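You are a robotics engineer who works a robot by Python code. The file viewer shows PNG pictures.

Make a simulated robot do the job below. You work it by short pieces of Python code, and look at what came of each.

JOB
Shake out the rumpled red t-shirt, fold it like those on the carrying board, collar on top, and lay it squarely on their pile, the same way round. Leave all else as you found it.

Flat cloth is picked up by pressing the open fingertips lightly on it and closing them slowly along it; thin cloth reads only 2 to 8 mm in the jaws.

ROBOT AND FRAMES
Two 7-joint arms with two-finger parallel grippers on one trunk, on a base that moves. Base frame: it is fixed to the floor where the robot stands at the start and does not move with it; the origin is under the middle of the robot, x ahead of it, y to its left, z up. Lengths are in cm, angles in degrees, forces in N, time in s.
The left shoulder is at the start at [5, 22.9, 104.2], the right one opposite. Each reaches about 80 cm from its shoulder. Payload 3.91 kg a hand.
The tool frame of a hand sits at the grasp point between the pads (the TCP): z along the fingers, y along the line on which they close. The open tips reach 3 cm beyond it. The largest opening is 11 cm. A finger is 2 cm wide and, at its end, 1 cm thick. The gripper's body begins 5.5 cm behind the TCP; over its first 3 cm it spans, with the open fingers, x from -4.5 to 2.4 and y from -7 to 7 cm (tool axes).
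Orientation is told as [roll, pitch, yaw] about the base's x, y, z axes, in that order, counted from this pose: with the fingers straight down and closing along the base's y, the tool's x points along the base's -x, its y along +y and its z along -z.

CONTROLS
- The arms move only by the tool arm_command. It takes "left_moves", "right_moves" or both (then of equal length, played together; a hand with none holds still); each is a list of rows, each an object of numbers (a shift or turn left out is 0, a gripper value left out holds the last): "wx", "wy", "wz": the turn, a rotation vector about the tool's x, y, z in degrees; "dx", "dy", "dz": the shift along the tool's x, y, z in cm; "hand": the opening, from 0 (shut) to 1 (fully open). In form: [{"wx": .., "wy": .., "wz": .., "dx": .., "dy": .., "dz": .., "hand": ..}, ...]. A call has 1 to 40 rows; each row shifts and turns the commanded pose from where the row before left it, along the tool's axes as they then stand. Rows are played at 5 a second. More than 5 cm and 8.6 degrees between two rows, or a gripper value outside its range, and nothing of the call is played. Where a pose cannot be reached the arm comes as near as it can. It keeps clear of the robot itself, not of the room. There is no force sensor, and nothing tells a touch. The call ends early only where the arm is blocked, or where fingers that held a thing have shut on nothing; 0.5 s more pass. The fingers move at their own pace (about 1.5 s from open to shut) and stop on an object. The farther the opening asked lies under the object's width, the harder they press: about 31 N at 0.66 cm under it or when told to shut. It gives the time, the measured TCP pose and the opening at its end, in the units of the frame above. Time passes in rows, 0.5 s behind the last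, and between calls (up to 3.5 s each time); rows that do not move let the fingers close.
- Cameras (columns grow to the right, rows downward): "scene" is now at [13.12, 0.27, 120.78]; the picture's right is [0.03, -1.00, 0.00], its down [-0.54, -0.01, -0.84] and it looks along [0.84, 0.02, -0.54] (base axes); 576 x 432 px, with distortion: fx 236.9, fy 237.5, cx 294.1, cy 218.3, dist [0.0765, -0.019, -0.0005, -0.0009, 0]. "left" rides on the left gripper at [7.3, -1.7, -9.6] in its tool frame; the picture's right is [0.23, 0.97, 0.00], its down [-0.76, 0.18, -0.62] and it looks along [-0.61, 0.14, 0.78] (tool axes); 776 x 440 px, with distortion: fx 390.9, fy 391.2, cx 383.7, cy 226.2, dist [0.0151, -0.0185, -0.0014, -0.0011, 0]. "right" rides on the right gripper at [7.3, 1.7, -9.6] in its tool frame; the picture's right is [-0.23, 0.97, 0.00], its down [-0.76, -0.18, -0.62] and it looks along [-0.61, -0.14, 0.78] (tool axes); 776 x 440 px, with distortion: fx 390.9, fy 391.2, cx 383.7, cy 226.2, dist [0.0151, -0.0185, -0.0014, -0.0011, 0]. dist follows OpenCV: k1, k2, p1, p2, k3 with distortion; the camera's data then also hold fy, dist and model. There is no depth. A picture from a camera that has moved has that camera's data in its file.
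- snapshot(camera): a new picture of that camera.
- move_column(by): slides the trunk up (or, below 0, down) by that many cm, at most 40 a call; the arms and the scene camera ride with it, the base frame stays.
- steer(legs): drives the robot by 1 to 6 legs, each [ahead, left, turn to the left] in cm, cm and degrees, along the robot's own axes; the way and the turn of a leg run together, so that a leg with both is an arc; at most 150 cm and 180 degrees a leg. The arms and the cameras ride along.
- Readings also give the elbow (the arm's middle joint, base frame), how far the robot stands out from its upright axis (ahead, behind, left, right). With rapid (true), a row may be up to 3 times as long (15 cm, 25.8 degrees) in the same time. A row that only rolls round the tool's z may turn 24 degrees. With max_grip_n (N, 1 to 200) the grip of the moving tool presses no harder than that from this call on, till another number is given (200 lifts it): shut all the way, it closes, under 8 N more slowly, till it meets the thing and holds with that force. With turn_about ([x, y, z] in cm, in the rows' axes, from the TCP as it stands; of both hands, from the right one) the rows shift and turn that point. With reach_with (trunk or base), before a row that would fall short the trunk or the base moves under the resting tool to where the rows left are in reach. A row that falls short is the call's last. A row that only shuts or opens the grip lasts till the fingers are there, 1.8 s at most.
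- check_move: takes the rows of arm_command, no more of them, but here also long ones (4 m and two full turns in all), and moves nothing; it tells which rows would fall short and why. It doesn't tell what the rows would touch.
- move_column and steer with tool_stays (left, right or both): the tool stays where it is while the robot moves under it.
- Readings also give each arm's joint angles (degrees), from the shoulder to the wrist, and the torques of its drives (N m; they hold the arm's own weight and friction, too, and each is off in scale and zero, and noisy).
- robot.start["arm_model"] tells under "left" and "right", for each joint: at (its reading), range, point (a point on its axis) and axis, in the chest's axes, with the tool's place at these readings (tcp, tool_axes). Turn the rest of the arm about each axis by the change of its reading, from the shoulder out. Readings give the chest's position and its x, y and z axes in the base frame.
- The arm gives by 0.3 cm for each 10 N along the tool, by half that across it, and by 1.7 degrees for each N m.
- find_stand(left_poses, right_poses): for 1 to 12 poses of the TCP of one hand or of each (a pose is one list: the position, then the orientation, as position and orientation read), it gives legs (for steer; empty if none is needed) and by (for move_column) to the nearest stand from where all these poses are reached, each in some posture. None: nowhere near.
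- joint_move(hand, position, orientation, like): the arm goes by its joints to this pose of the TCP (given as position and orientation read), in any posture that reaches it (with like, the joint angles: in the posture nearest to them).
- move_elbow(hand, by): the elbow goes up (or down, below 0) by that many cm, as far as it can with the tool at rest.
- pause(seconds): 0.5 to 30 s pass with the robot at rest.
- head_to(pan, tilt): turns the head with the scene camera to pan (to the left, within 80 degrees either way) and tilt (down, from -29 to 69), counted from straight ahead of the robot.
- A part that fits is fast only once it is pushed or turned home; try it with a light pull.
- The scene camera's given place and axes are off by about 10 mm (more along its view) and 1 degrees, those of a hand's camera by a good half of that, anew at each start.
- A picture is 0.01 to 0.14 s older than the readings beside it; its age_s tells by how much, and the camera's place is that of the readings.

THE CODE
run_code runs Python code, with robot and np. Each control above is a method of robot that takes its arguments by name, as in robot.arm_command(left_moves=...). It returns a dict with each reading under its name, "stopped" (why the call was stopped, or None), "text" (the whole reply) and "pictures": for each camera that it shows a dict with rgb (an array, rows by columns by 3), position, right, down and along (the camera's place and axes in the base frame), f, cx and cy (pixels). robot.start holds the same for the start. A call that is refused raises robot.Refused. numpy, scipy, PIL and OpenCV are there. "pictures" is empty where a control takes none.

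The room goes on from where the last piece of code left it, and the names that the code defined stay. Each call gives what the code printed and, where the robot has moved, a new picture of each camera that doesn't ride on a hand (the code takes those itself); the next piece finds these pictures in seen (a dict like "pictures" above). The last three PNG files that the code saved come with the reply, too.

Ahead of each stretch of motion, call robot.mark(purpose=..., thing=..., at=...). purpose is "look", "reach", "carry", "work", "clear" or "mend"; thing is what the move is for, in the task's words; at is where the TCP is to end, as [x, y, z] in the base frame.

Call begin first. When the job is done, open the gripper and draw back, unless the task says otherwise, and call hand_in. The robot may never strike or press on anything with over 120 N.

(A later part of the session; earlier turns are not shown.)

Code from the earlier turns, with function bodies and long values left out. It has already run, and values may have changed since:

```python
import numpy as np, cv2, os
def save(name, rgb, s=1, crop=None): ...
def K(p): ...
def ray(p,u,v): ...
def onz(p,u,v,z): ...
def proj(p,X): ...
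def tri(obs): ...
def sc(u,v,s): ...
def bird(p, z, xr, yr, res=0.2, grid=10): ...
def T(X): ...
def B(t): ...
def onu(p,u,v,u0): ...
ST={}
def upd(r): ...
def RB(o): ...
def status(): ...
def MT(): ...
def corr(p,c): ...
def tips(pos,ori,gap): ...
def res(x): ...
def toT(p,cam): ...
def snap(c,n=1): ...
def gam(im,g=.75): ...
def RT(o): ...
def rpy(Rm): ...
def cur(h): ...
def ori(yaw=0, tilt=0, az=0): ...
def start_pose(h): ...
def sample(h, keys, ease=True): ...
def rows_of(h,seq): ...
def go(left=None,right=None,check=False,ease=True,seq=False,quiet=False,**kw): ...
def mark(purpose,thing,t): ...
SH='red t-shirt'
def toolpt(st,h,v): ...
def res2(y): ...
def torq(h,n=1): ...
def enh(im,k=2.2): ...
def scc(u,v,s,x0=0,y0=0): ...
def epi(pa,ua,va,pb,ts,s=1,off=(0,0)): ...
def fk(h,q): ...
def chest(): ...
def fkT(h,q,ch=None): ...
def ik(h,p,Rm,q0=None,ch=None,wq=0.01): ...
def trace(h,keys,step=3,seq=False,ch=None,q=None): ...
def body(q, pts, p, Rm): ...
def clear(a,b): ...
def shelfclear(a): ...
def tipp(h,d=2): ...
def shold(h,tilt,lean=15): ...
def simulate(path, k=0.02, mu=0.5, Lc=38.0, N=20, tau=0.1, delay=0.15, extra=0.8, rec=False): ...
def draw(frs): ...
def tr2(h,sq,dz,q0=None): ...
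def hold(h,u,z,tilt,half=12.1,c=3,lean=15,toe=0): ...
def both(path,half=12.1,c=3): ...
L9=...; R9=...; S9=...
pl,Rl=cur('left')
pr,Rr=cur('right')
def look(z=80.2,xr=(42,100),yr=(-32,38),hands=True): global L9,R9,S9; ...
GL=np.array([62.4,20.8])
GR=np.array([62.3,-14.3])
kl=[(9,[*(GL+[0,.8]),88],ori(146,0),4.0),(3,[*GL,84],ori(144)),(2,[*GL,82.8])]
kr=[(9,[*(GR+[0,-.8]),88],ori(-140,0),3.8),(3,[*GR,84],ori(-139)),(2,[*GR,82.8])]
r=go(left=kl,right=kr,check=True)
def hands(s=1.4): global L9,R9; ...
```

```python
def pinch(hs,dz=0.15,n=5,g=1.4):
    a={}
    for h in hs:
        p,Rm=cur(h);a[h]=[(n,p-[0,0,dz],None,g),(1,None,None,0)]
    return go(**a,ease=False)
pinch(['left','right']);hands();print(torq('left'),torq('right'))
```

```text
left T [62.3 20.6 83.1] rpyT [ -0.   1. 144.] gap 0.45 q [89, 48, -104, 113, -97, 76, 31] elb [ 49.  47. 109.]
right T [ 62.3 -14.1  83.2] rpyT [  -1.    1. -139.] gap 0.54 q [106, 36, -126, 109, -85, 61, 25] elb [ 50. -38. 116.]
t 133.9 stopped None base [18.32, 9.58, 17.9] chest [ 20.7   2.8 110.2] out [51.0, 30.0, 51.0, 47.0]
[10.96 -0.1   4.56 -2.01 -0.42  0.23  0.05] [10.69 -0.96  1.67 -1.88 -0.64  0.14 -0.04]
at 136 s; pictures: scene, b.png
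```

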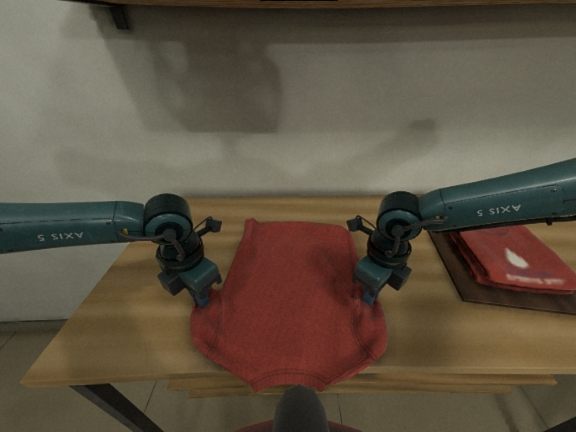

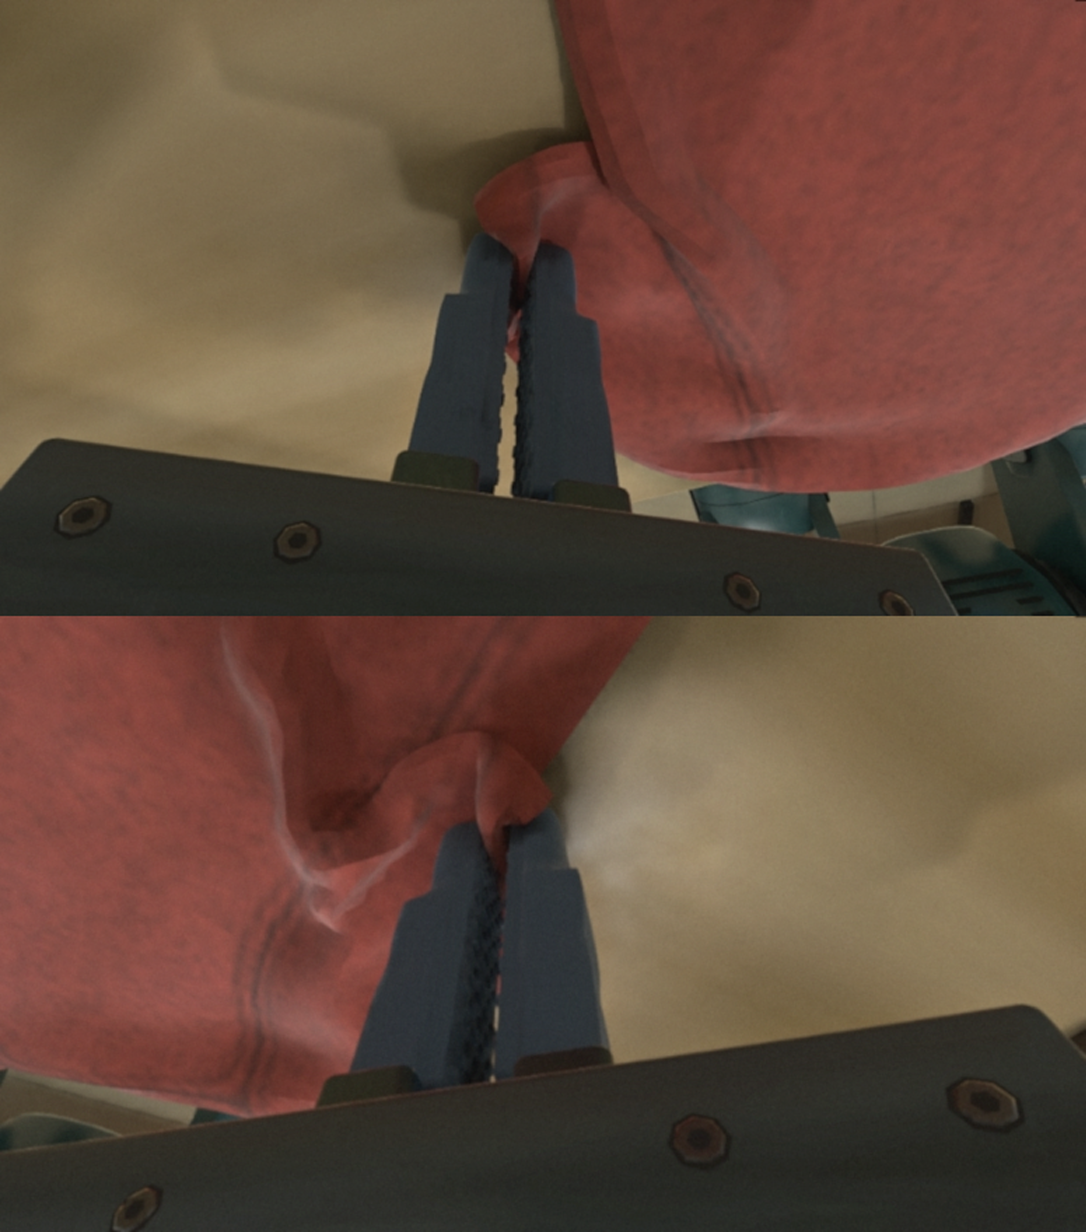

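```python
mark('work',SH+' (spread the sleeves)',[59,-18.5,84.3])
go(left=[(3,[61.5,21.8,86.3],ori(146)),(4,[59.2,24.3,84.3],ori(150))],right=[(3,[61.5,-15.6,86.3],ori(-142)),(4,[59.2,-18.4,84.3],ori(-147))])
look()
```

```text
left T [59.3 24.4 83.9] rpyT [  0.  -0. 150.] gap 0.42 q [89, 57, -104, 120, -98, 78, 36] elb [ 45.  50. 110.]
right T [ 59.2 -18.5  83.9] rpyT [   0.   -0. -147.] gap 0.33 q [108, 47, -126, 118, -90, 65, 33] elb [ 46. -42. 116.]
t 138.3 stopped None base [18.32, 9.58, 17.9] chest [ 20.8   2.9 110.3] out [49.0, 30.0, 55.0, 51.0]
at 138 s; pictures: scene, a.png, b.png, c.png
```

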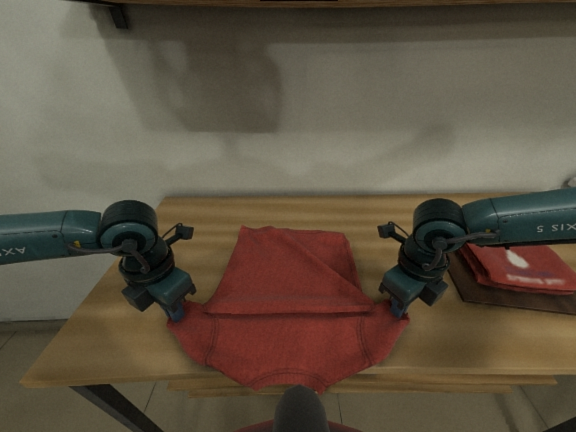

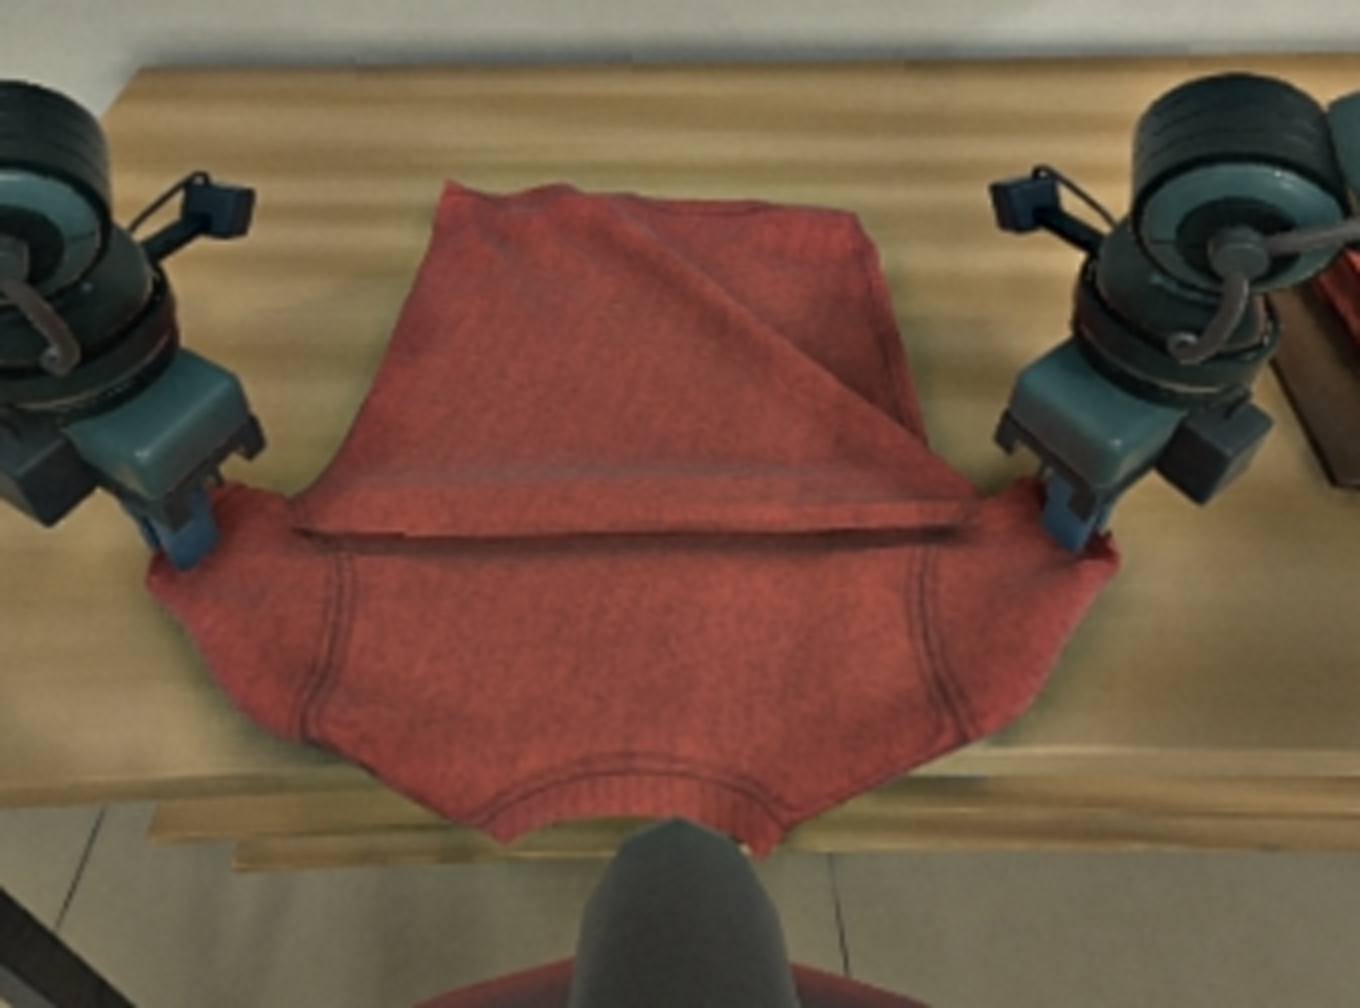

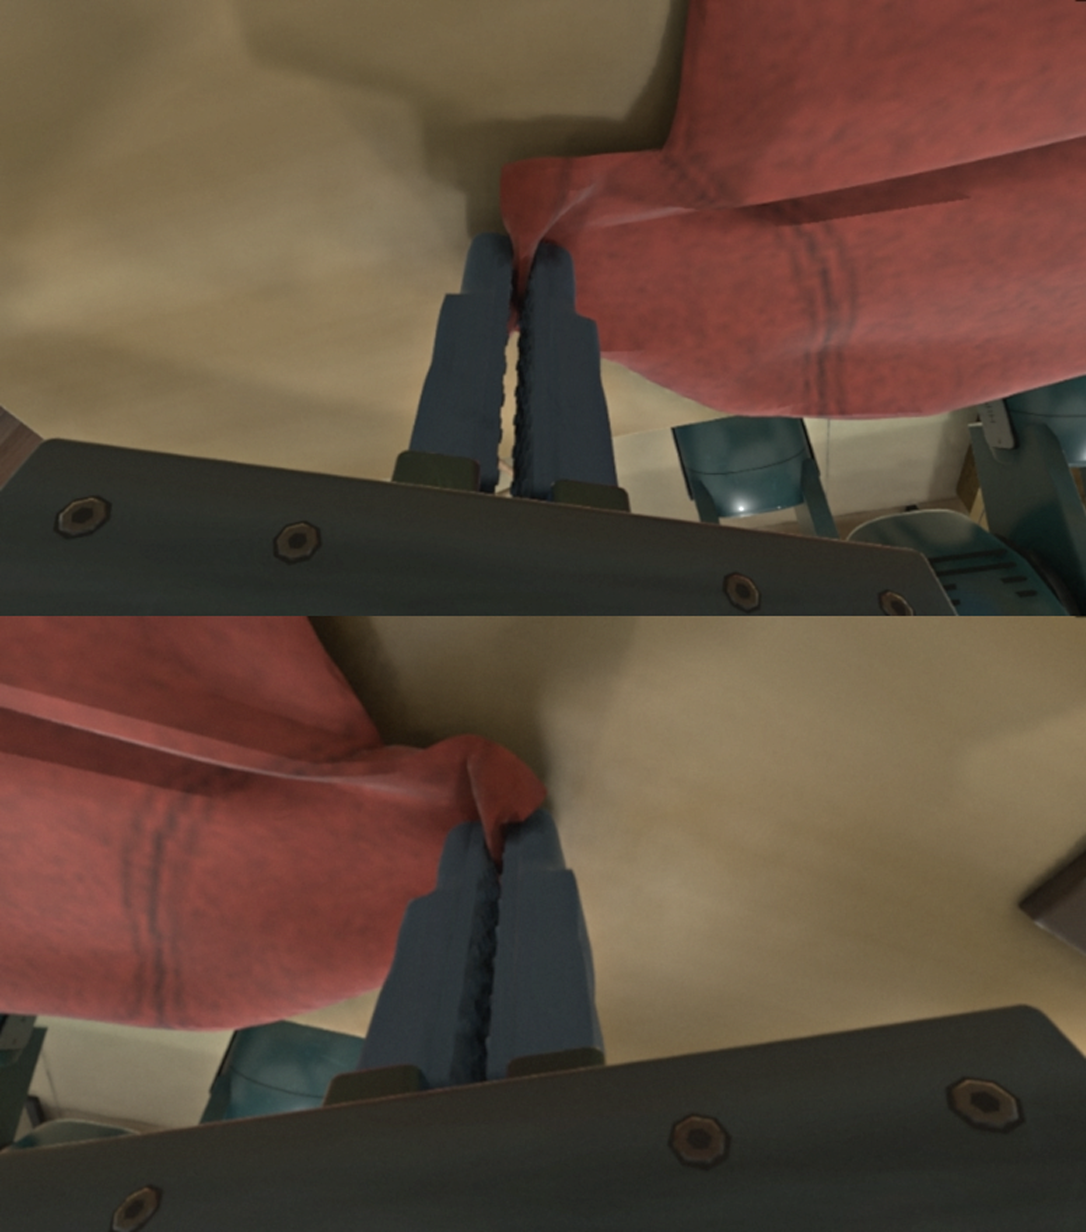

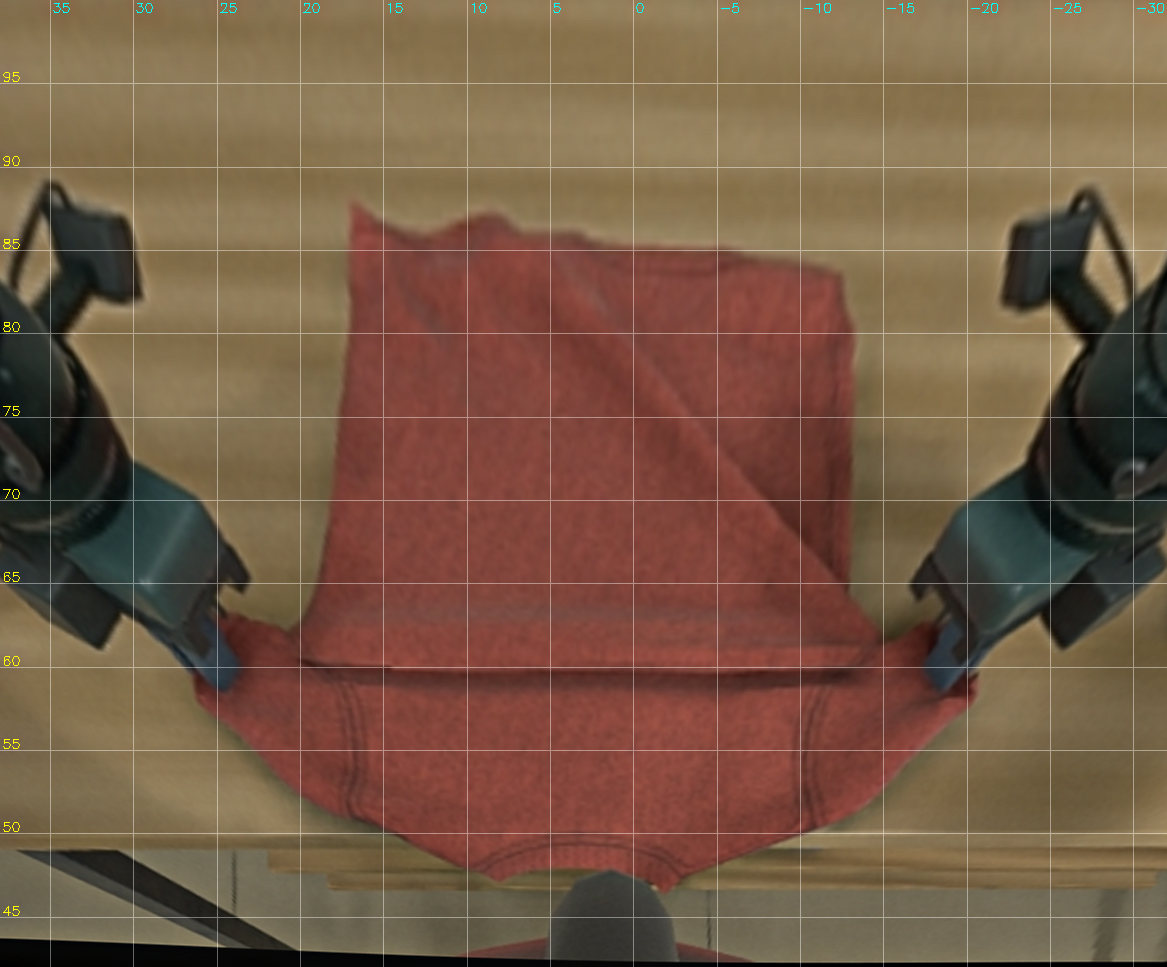

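```python
status()
kl=[(3,[60.4,23.3,83.4],ori(148)),(3,[60.4,23.3,83.5],None,3.2),(3,[61,23.5,88],ori(152),4),(8,[83,17.5,90],ori(180,15,-5),4.5)]
kr=[(3,[60.4,-17.3,83.4],ori(-145)),(3,[60.4,-17.3,83.5],None,3.2),(3,[61,-17.5,88],ori(-150),4),(8,[80.5,-13,90],ori(-180,15,5),4.5)]
if ST['left_finger_gap']<1:
    r=go(left=kl,right=kr,check=True)
    if 'every row is in reach' in r['text']:
        mark('reach',SH+' (hem corners)',[80.5,-13,90])
        go(left=kl,right=kr);look()
```

```text
left T [59.3 24.4 83.9] rpyT [  0.  -0. 150.] gap 0.42 q [89, 57, -104, 120, -98, 78, 36] elb [ 45.  50. 110.]
right T [ 59.2 -18.5  83.9] rpyT [   0.   -0. -147.] gap 0.33 q [108, 47, -126, 118, -90, 65, 33] elb [ 46. -42. 116.]
t 138.3 stopped None base [18.32, 9.58, 17.9] chest [ 20.8   2.9 110.3] out [49.0, 30.0, 55.0, 51.0]
17 {'left_moves': (np.float64(4.1), np.float64(4.0)), 'right_moves': (np.float64(3.6), np.float64(4.2))} every row is in reach
left T [83.  17.6 90. ] rpyT [   1.   15. -180.] gap 4.56 q [92, 27, -97, 70, -96, 73, 46] elb [ 55.  37. 111.]
right T [ 80.6 -13.1  89.9] rpyT [ -1.  15. 180.] gap 4.56 q [104, 24, -117, 75, -82, 62, 48] elb [ 53. -32. 116.]
t 143.0 stopped None base [18.32, 9.58, 17.9] chest [ 20.8   2.8 110.4] out [68.0, 30.0, 42.0, 41.0]
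at 143 s; pictures: scene, a.png, b.png, c.png
```

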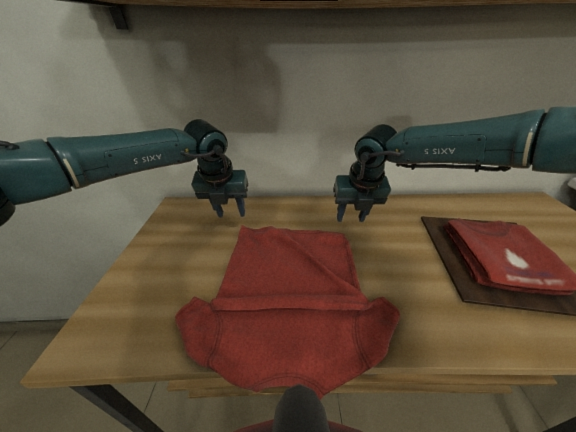

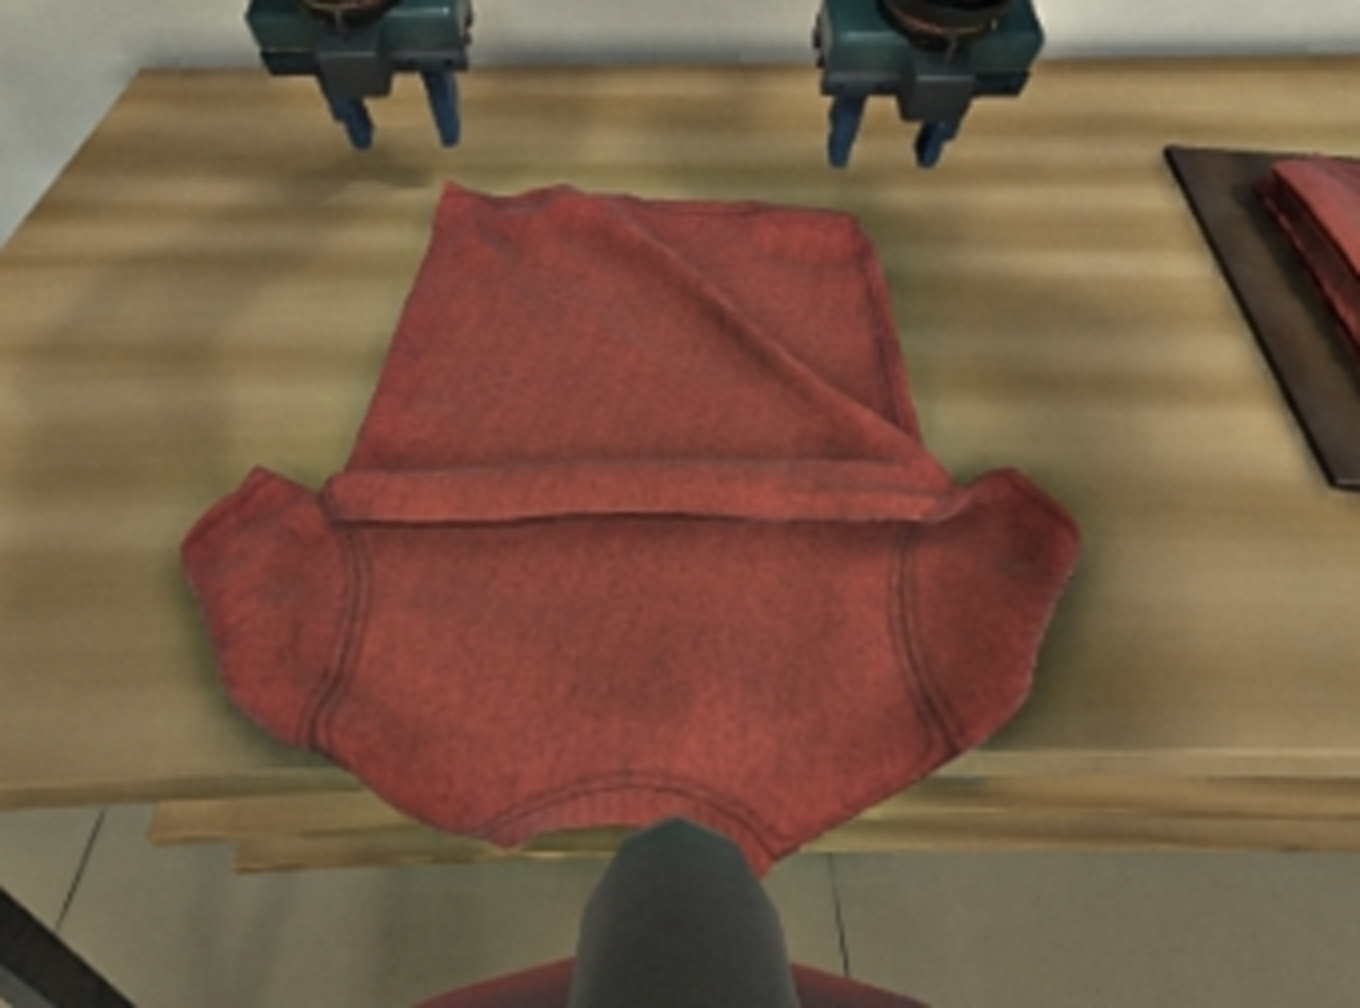

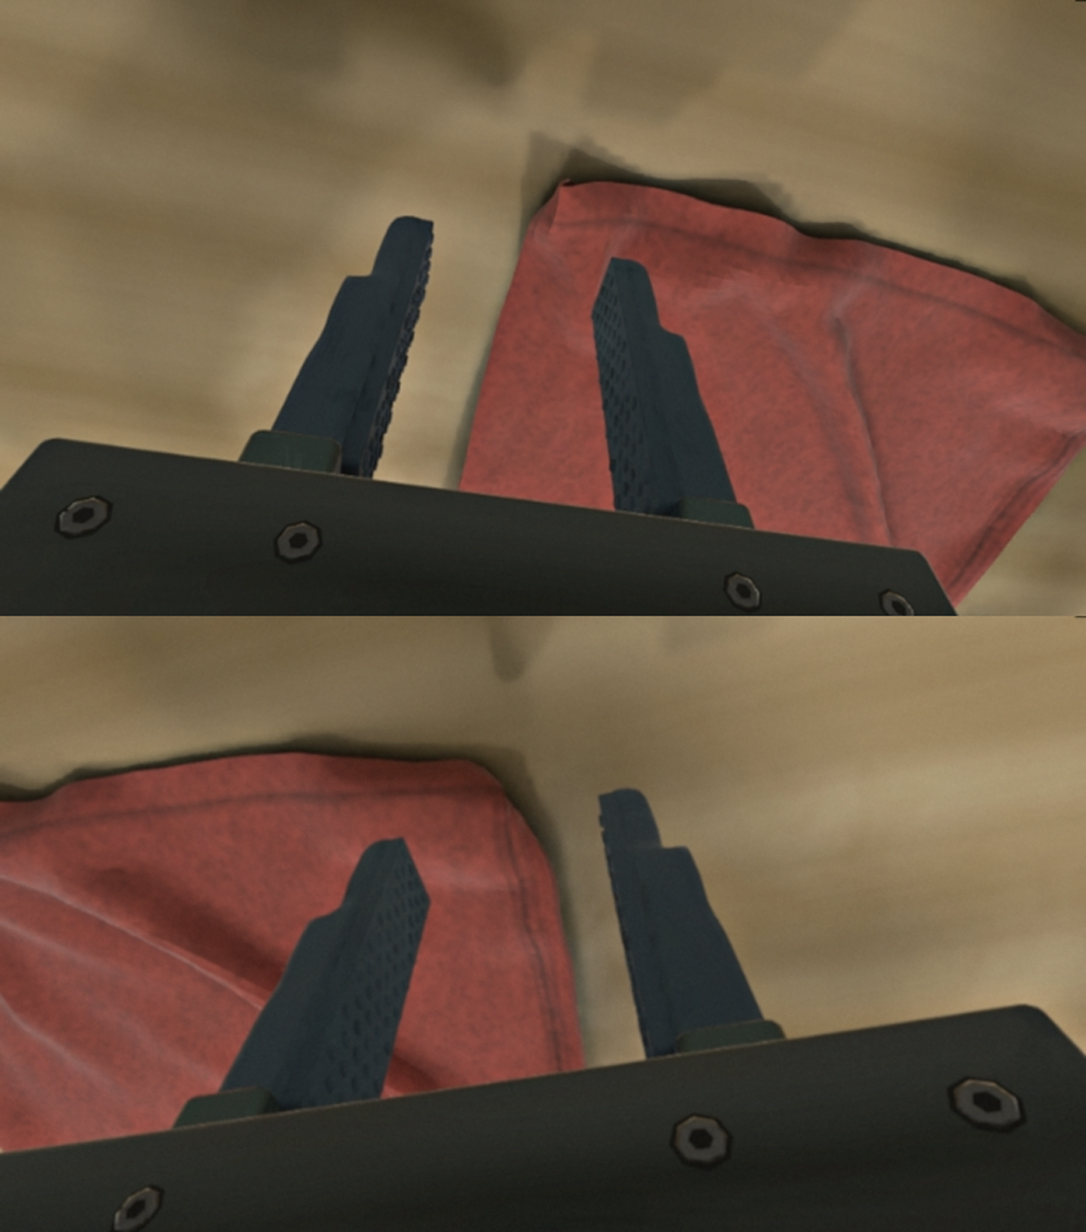

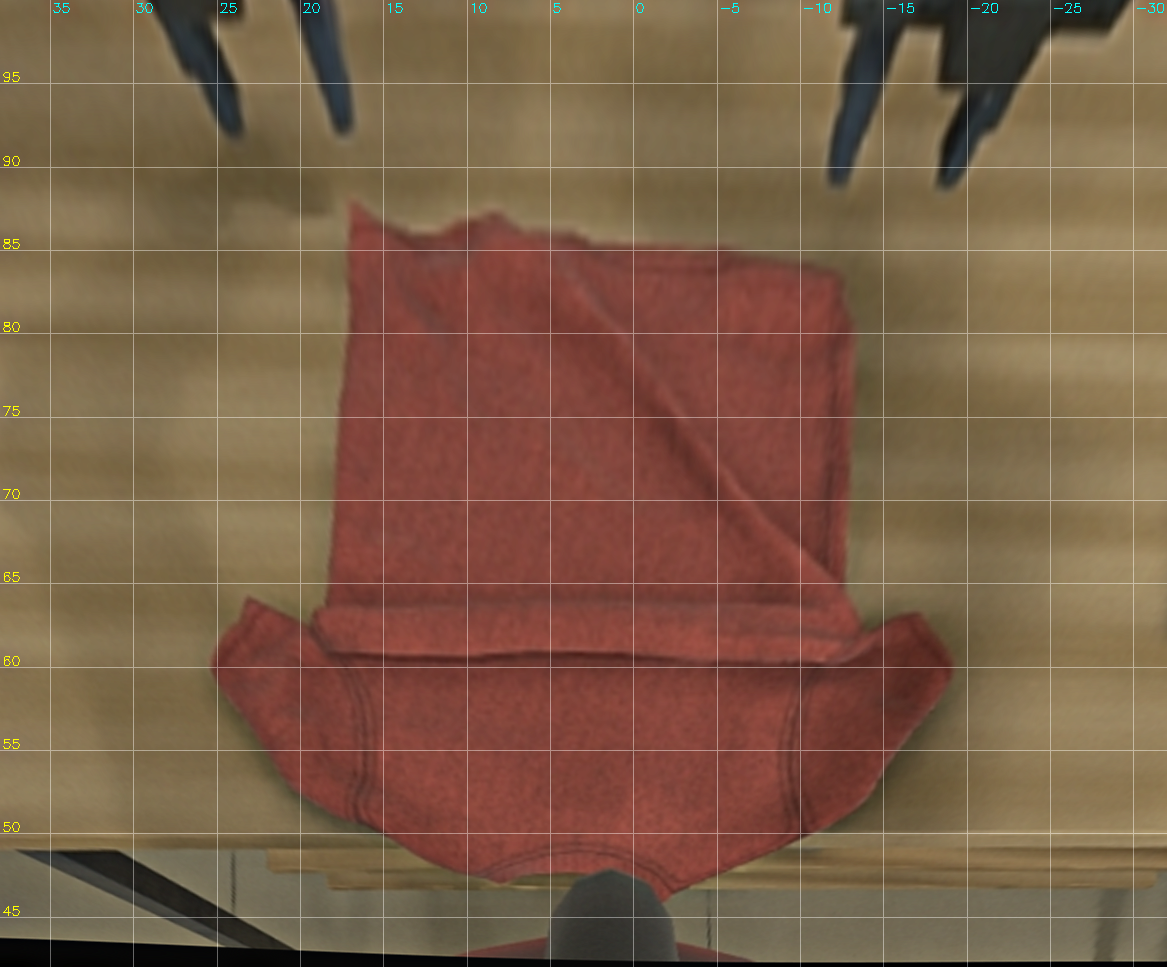

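```python
print('L corner',tri([(L9,*scc(562,183,1.4)),(S9,*scc(447,182,4,130,180))]))
print('R corner',tri([(R9,*scc(490,768-616,1.4)),(S9,*scc(857,214,4,130,180))]))
save('a.png',np.hstack([enh(bird(L9,80.3,(72,92),(4,24),0.03,2),1.5),enh(bird(R9,80.3,(72,92),(-20,0),0.03,2),1.5)]))
```

```text
L corner (array([85.63, 16.2 , 81.92]), [0.13, 0.13])
R corner (array([ 82.9 , -12.12,  80.95]), [0.3, 0.3])
at 143 s; pictures: a.png
```

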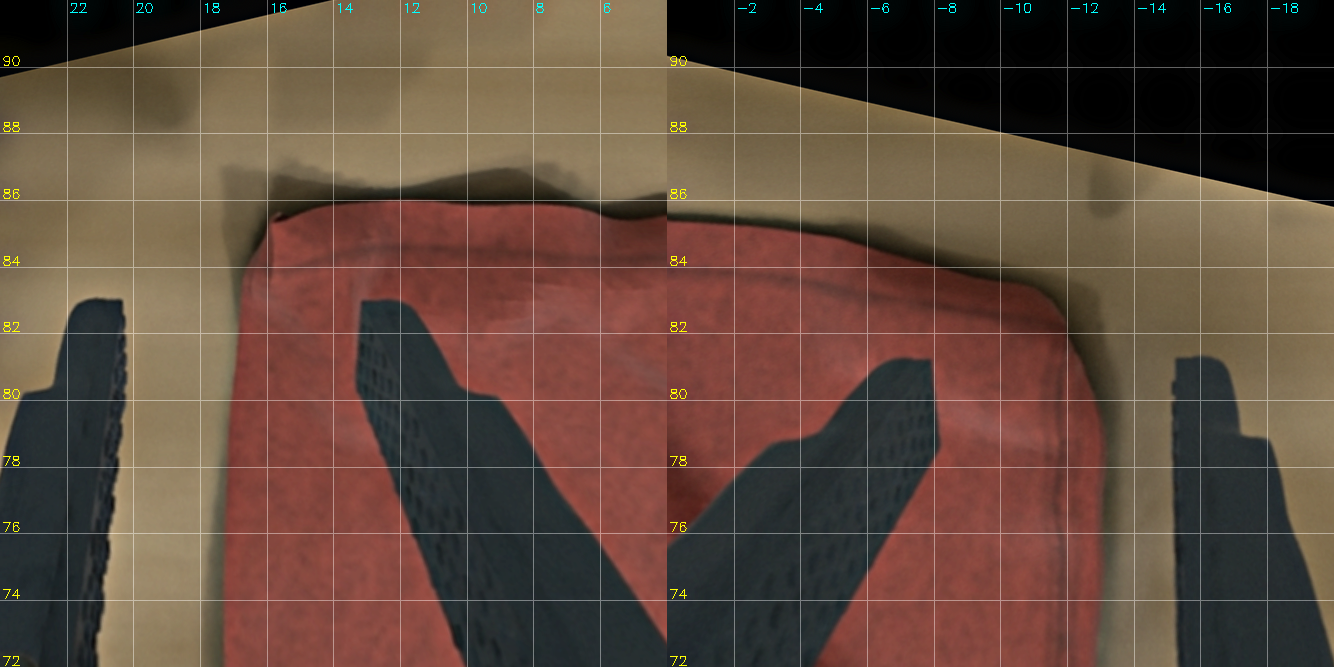

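```python
def attip(t,Rm): return np.array(t,float)-3*Rm[:,2]
oL=ori(178,5,0);oR=ori(-184,5,0)
kl=[(4,attip([83.8,15.9,81.2],oL),oL,4.0),(2,attip([83.8,15.9,79.75],oL))]
kr=[(4,attip([81.2,-11.8,81.2],oR),oR,4.0),(2,attip([81.2,-11.8,79.75],oR))]
mark('reach',SH+' (hem corners)',kr[1][1])
go(left=kl,right=kr);hands();print(torq('left'),torq('right'),kl[1][1],kr[1][1])
```

```text
left T [83.5 15.9 82.9] rpyT [ -0.   5. 178.] gap 3.96 q [84, 16, -98, 50, -91, 76, 34] elb [ 57.  31. 107.]
right T [ 80.9 -11.8  83.2] rpyT [ -1.   5. 176.] gap 3.96 q [93, 16, -116, 58, -76, 67, 42] elb [ 55. -28. 111.]
t 144.4 stopped None base [18.32, 9.58, 17.9] chest [ 20.7   2.9 110.4] out [71.0, 30.0, 36.0, 37.0]
[19.1  -0.43  5.36 -1.44 -0.16  0.    0.13] [14.29 -0.34  2.95 -1.16 -0.05 -0.19 -0.12] [83.53853277 15.9        82.73858409] [ 80.93853277 -11.8         82.73858409]
at 145 s; pictures: scene, b.png
```

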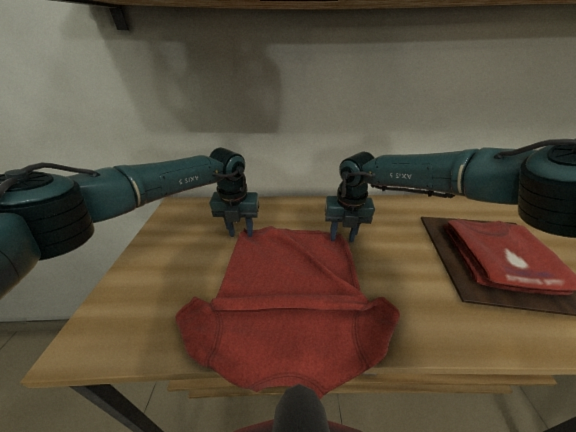

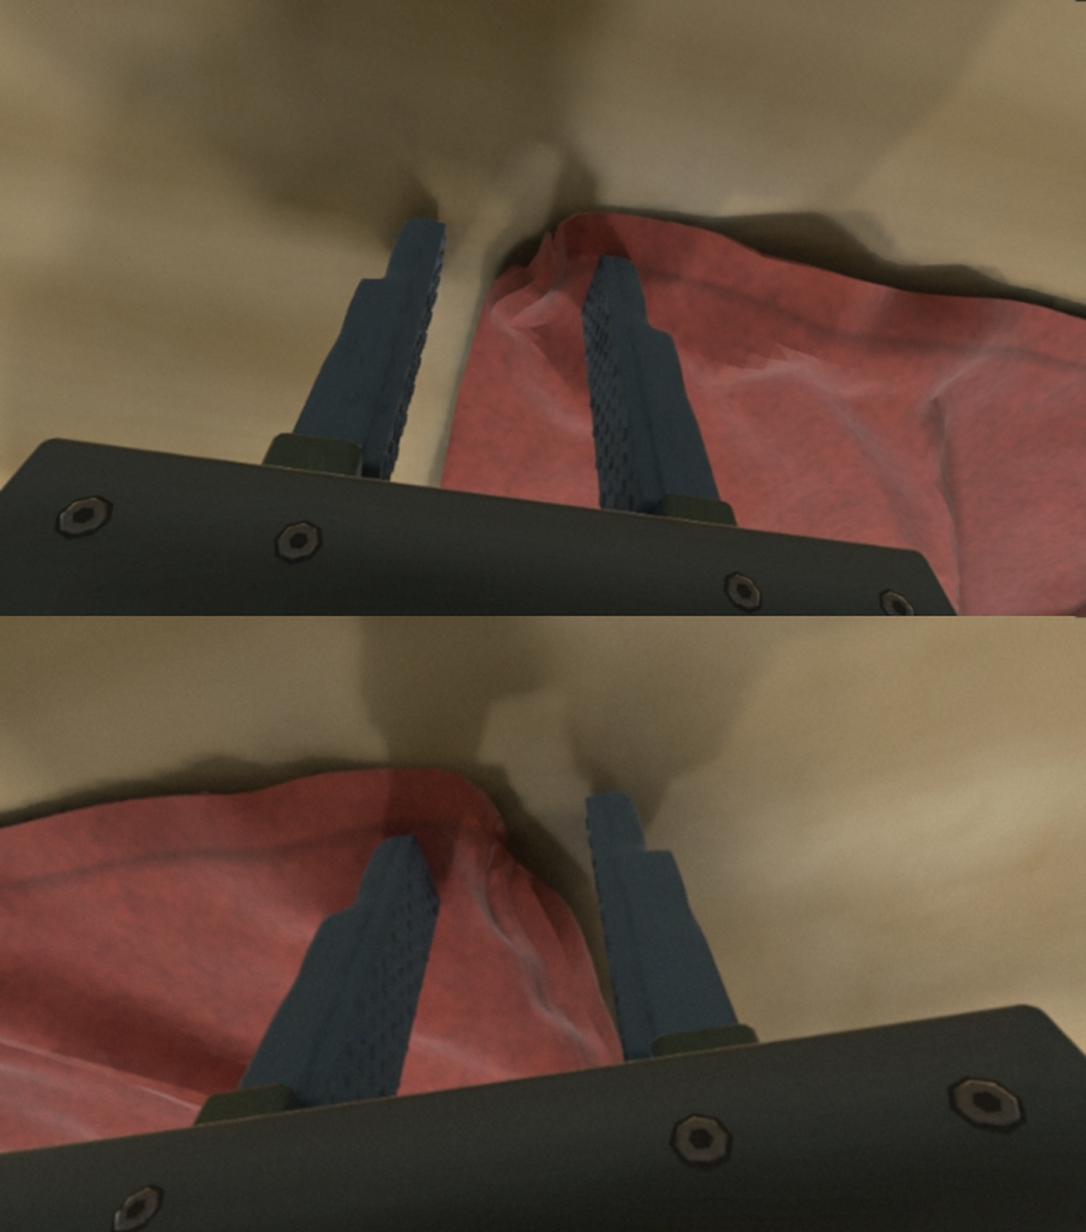

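```python
pl,_=cur('left');pr,_=cur('right')
go(left=[(5,pl+[0,-.6,-.25],None,1.4),(1,None,None,0)],right=[(5,pr+[0,.6,-.15],None,1.4),(1,None,None,0)],ease=False)
look()
```

```text
left T [83.5 15.2 82.9] rpyT [ -0.   5. 178.] gap 0.42 q [84, 15, -98, 49, -91, 75, 35] elb [ 57.  31. 107.]
right T [ 81.  -11.1  83.2] rpyT [ -1.   5. 176.] gap 0.3 q [93, 14, -116, 57, -76, 67, 42] elb [ 56. -27. 111.]
t 150.8 stopped None base [18.32, 9.58, 17.9] chest [ 20.7   2.9 110.4] out [71.0, 30.0, 36.0, 36.0]
at 151 s; pictures: scene, a.png, b.png, c.png
```

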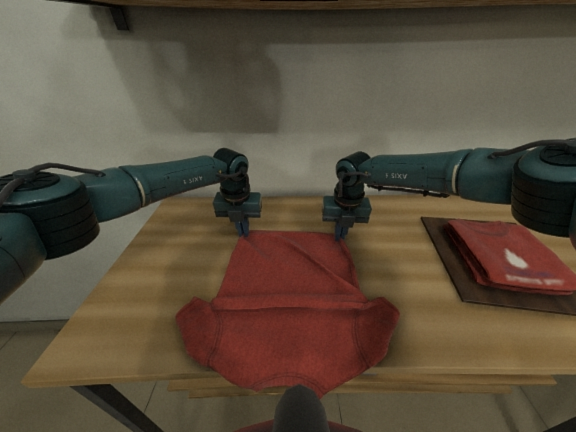

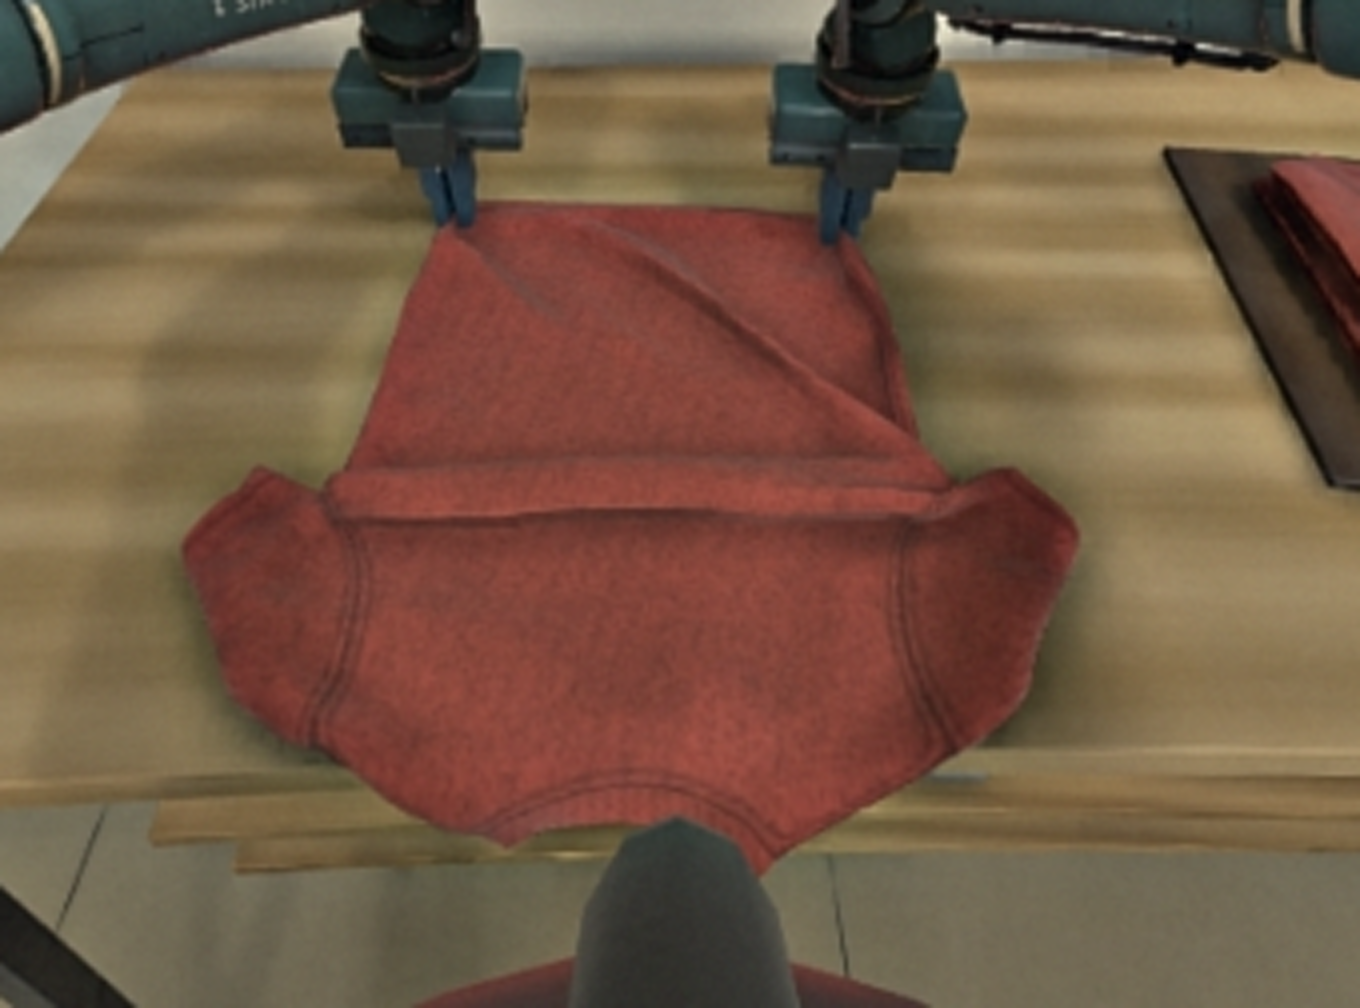

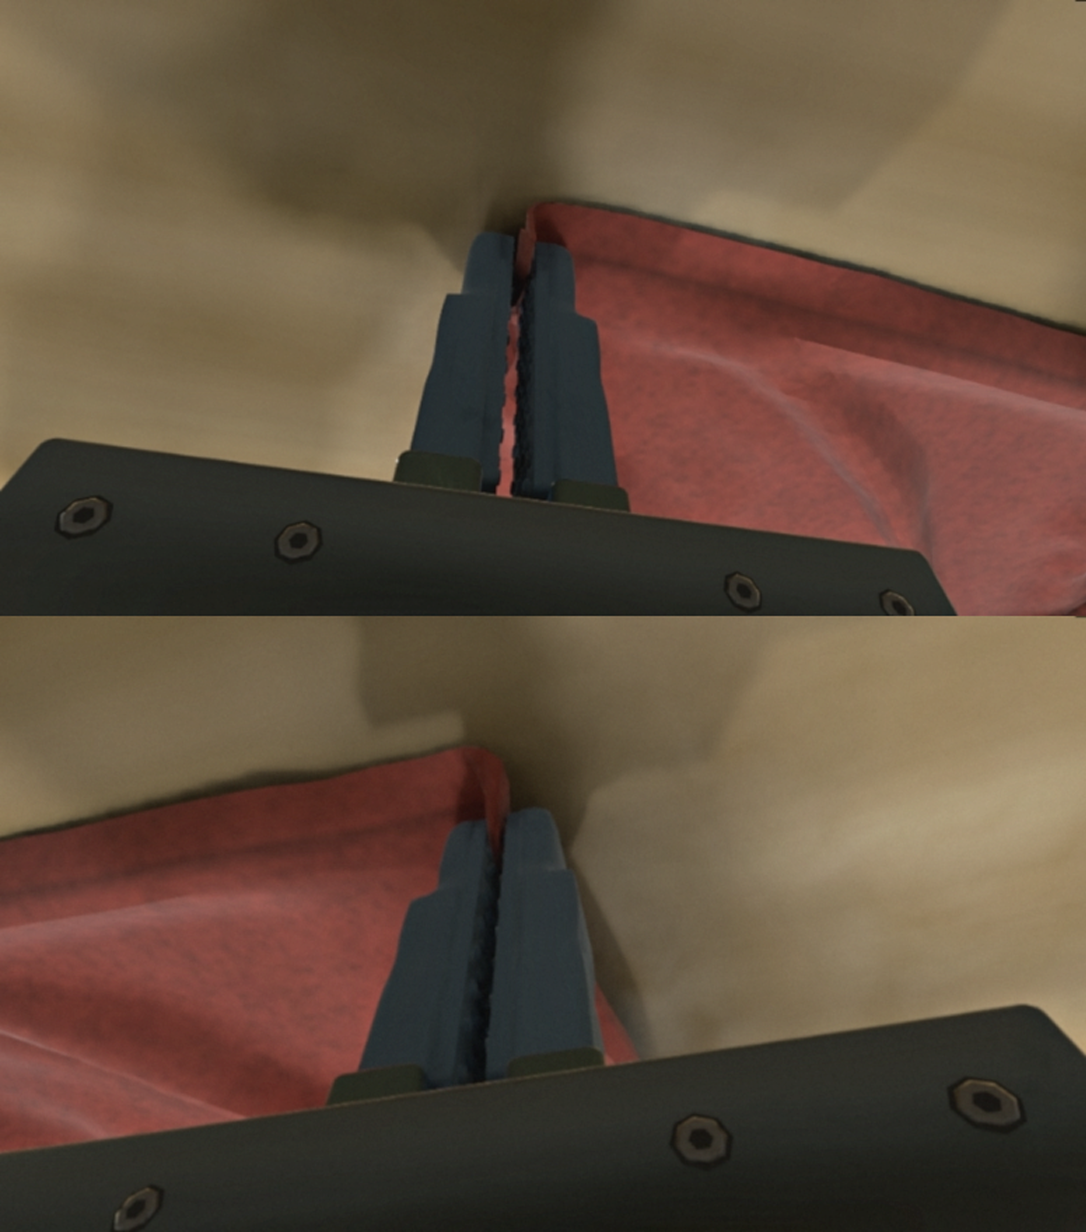

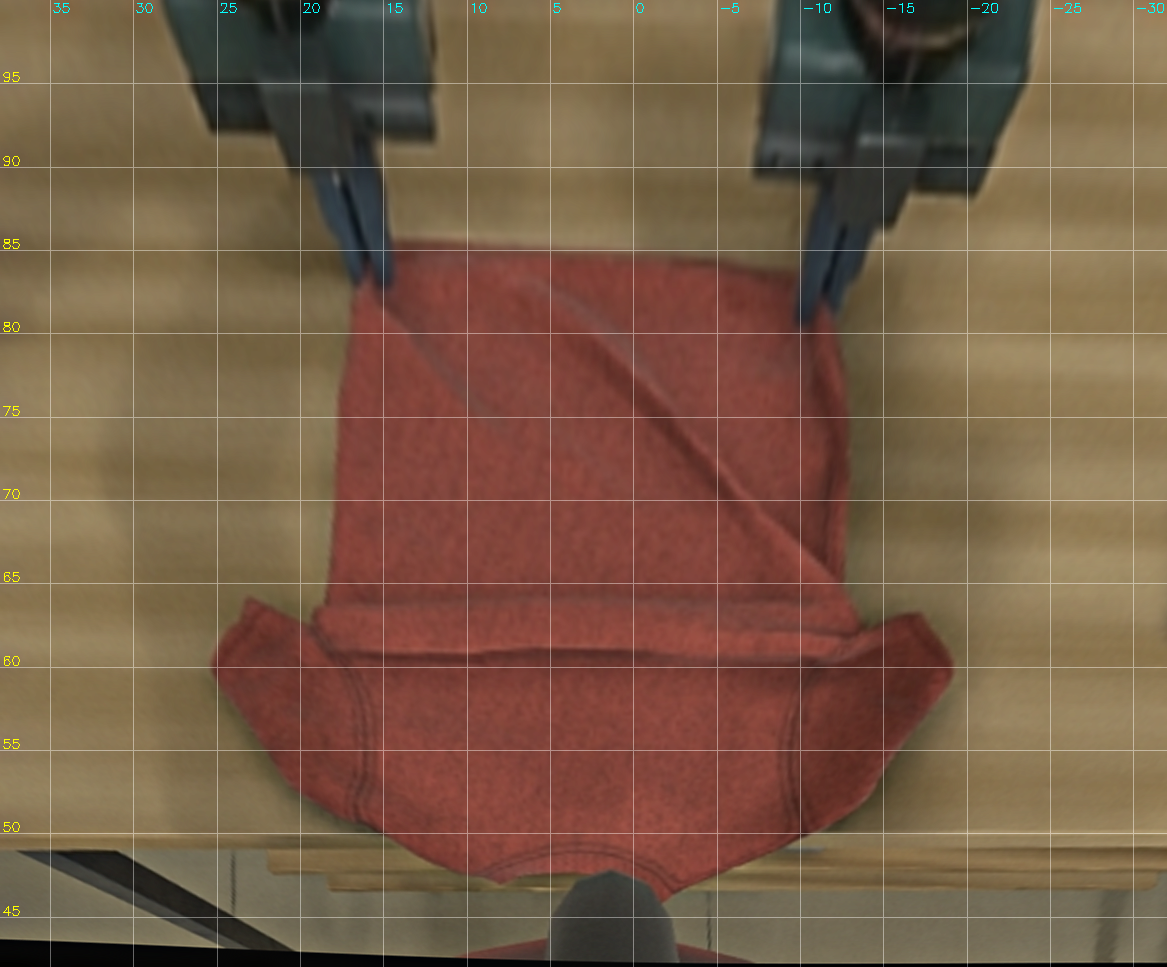

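```python
o1=ori(180,12,0);o2=ori(180,20,0);o3=ori(-180,12,0);o4=ori(-180,20,0)
kl=[(3,attip([85.5,15.4,82.5],o1),o1),(5,attip([89.6,16.1,82],o2),o2),(2,attip([90,16.1,80.7],o2))]
kr=[(3,attip([83.8,-10.8,82.5],o3),o3),(5,attip([89.2,-10.1,82],o4),o4),(2,attip([89.6,-10.1,80.7],o4))]
r=go(left=kl,right=kr,check=True)
if 'every row is in reach' in r['text']:
    mark('work',SH+' (draw smooth)',kr[2][1])
    go(left=kl,right=kr);look()
```

```text
10 {'left_moves': (np.float64(1.3), np.float64(2.4)), 'right_moves': (np.float64(1.4), np.float64(2.7))} every row is in reach
left T [89.  16.2 83.1] rpyT [   0.   20. -180.] gap 0.39 q [84, 14, -99, 46, -99, 62, 37] elb [ 57.  31. 107.]
right T [ 88.5 -10.2  83.3] rpyT [   0.   20. -180.] gap 0.27 q [89, 7, -115, 41, -83, 56, 35] elb [ 56. -23. 109.]
t 153.3 stopped None base [18.32, 9.58, 17.9] chest [ 20.7   2.8 110.4] out [74.0, 30.0, 36.0, 32.0]
at 153 s; pictures: scene, a.png, b.png, c.png
```

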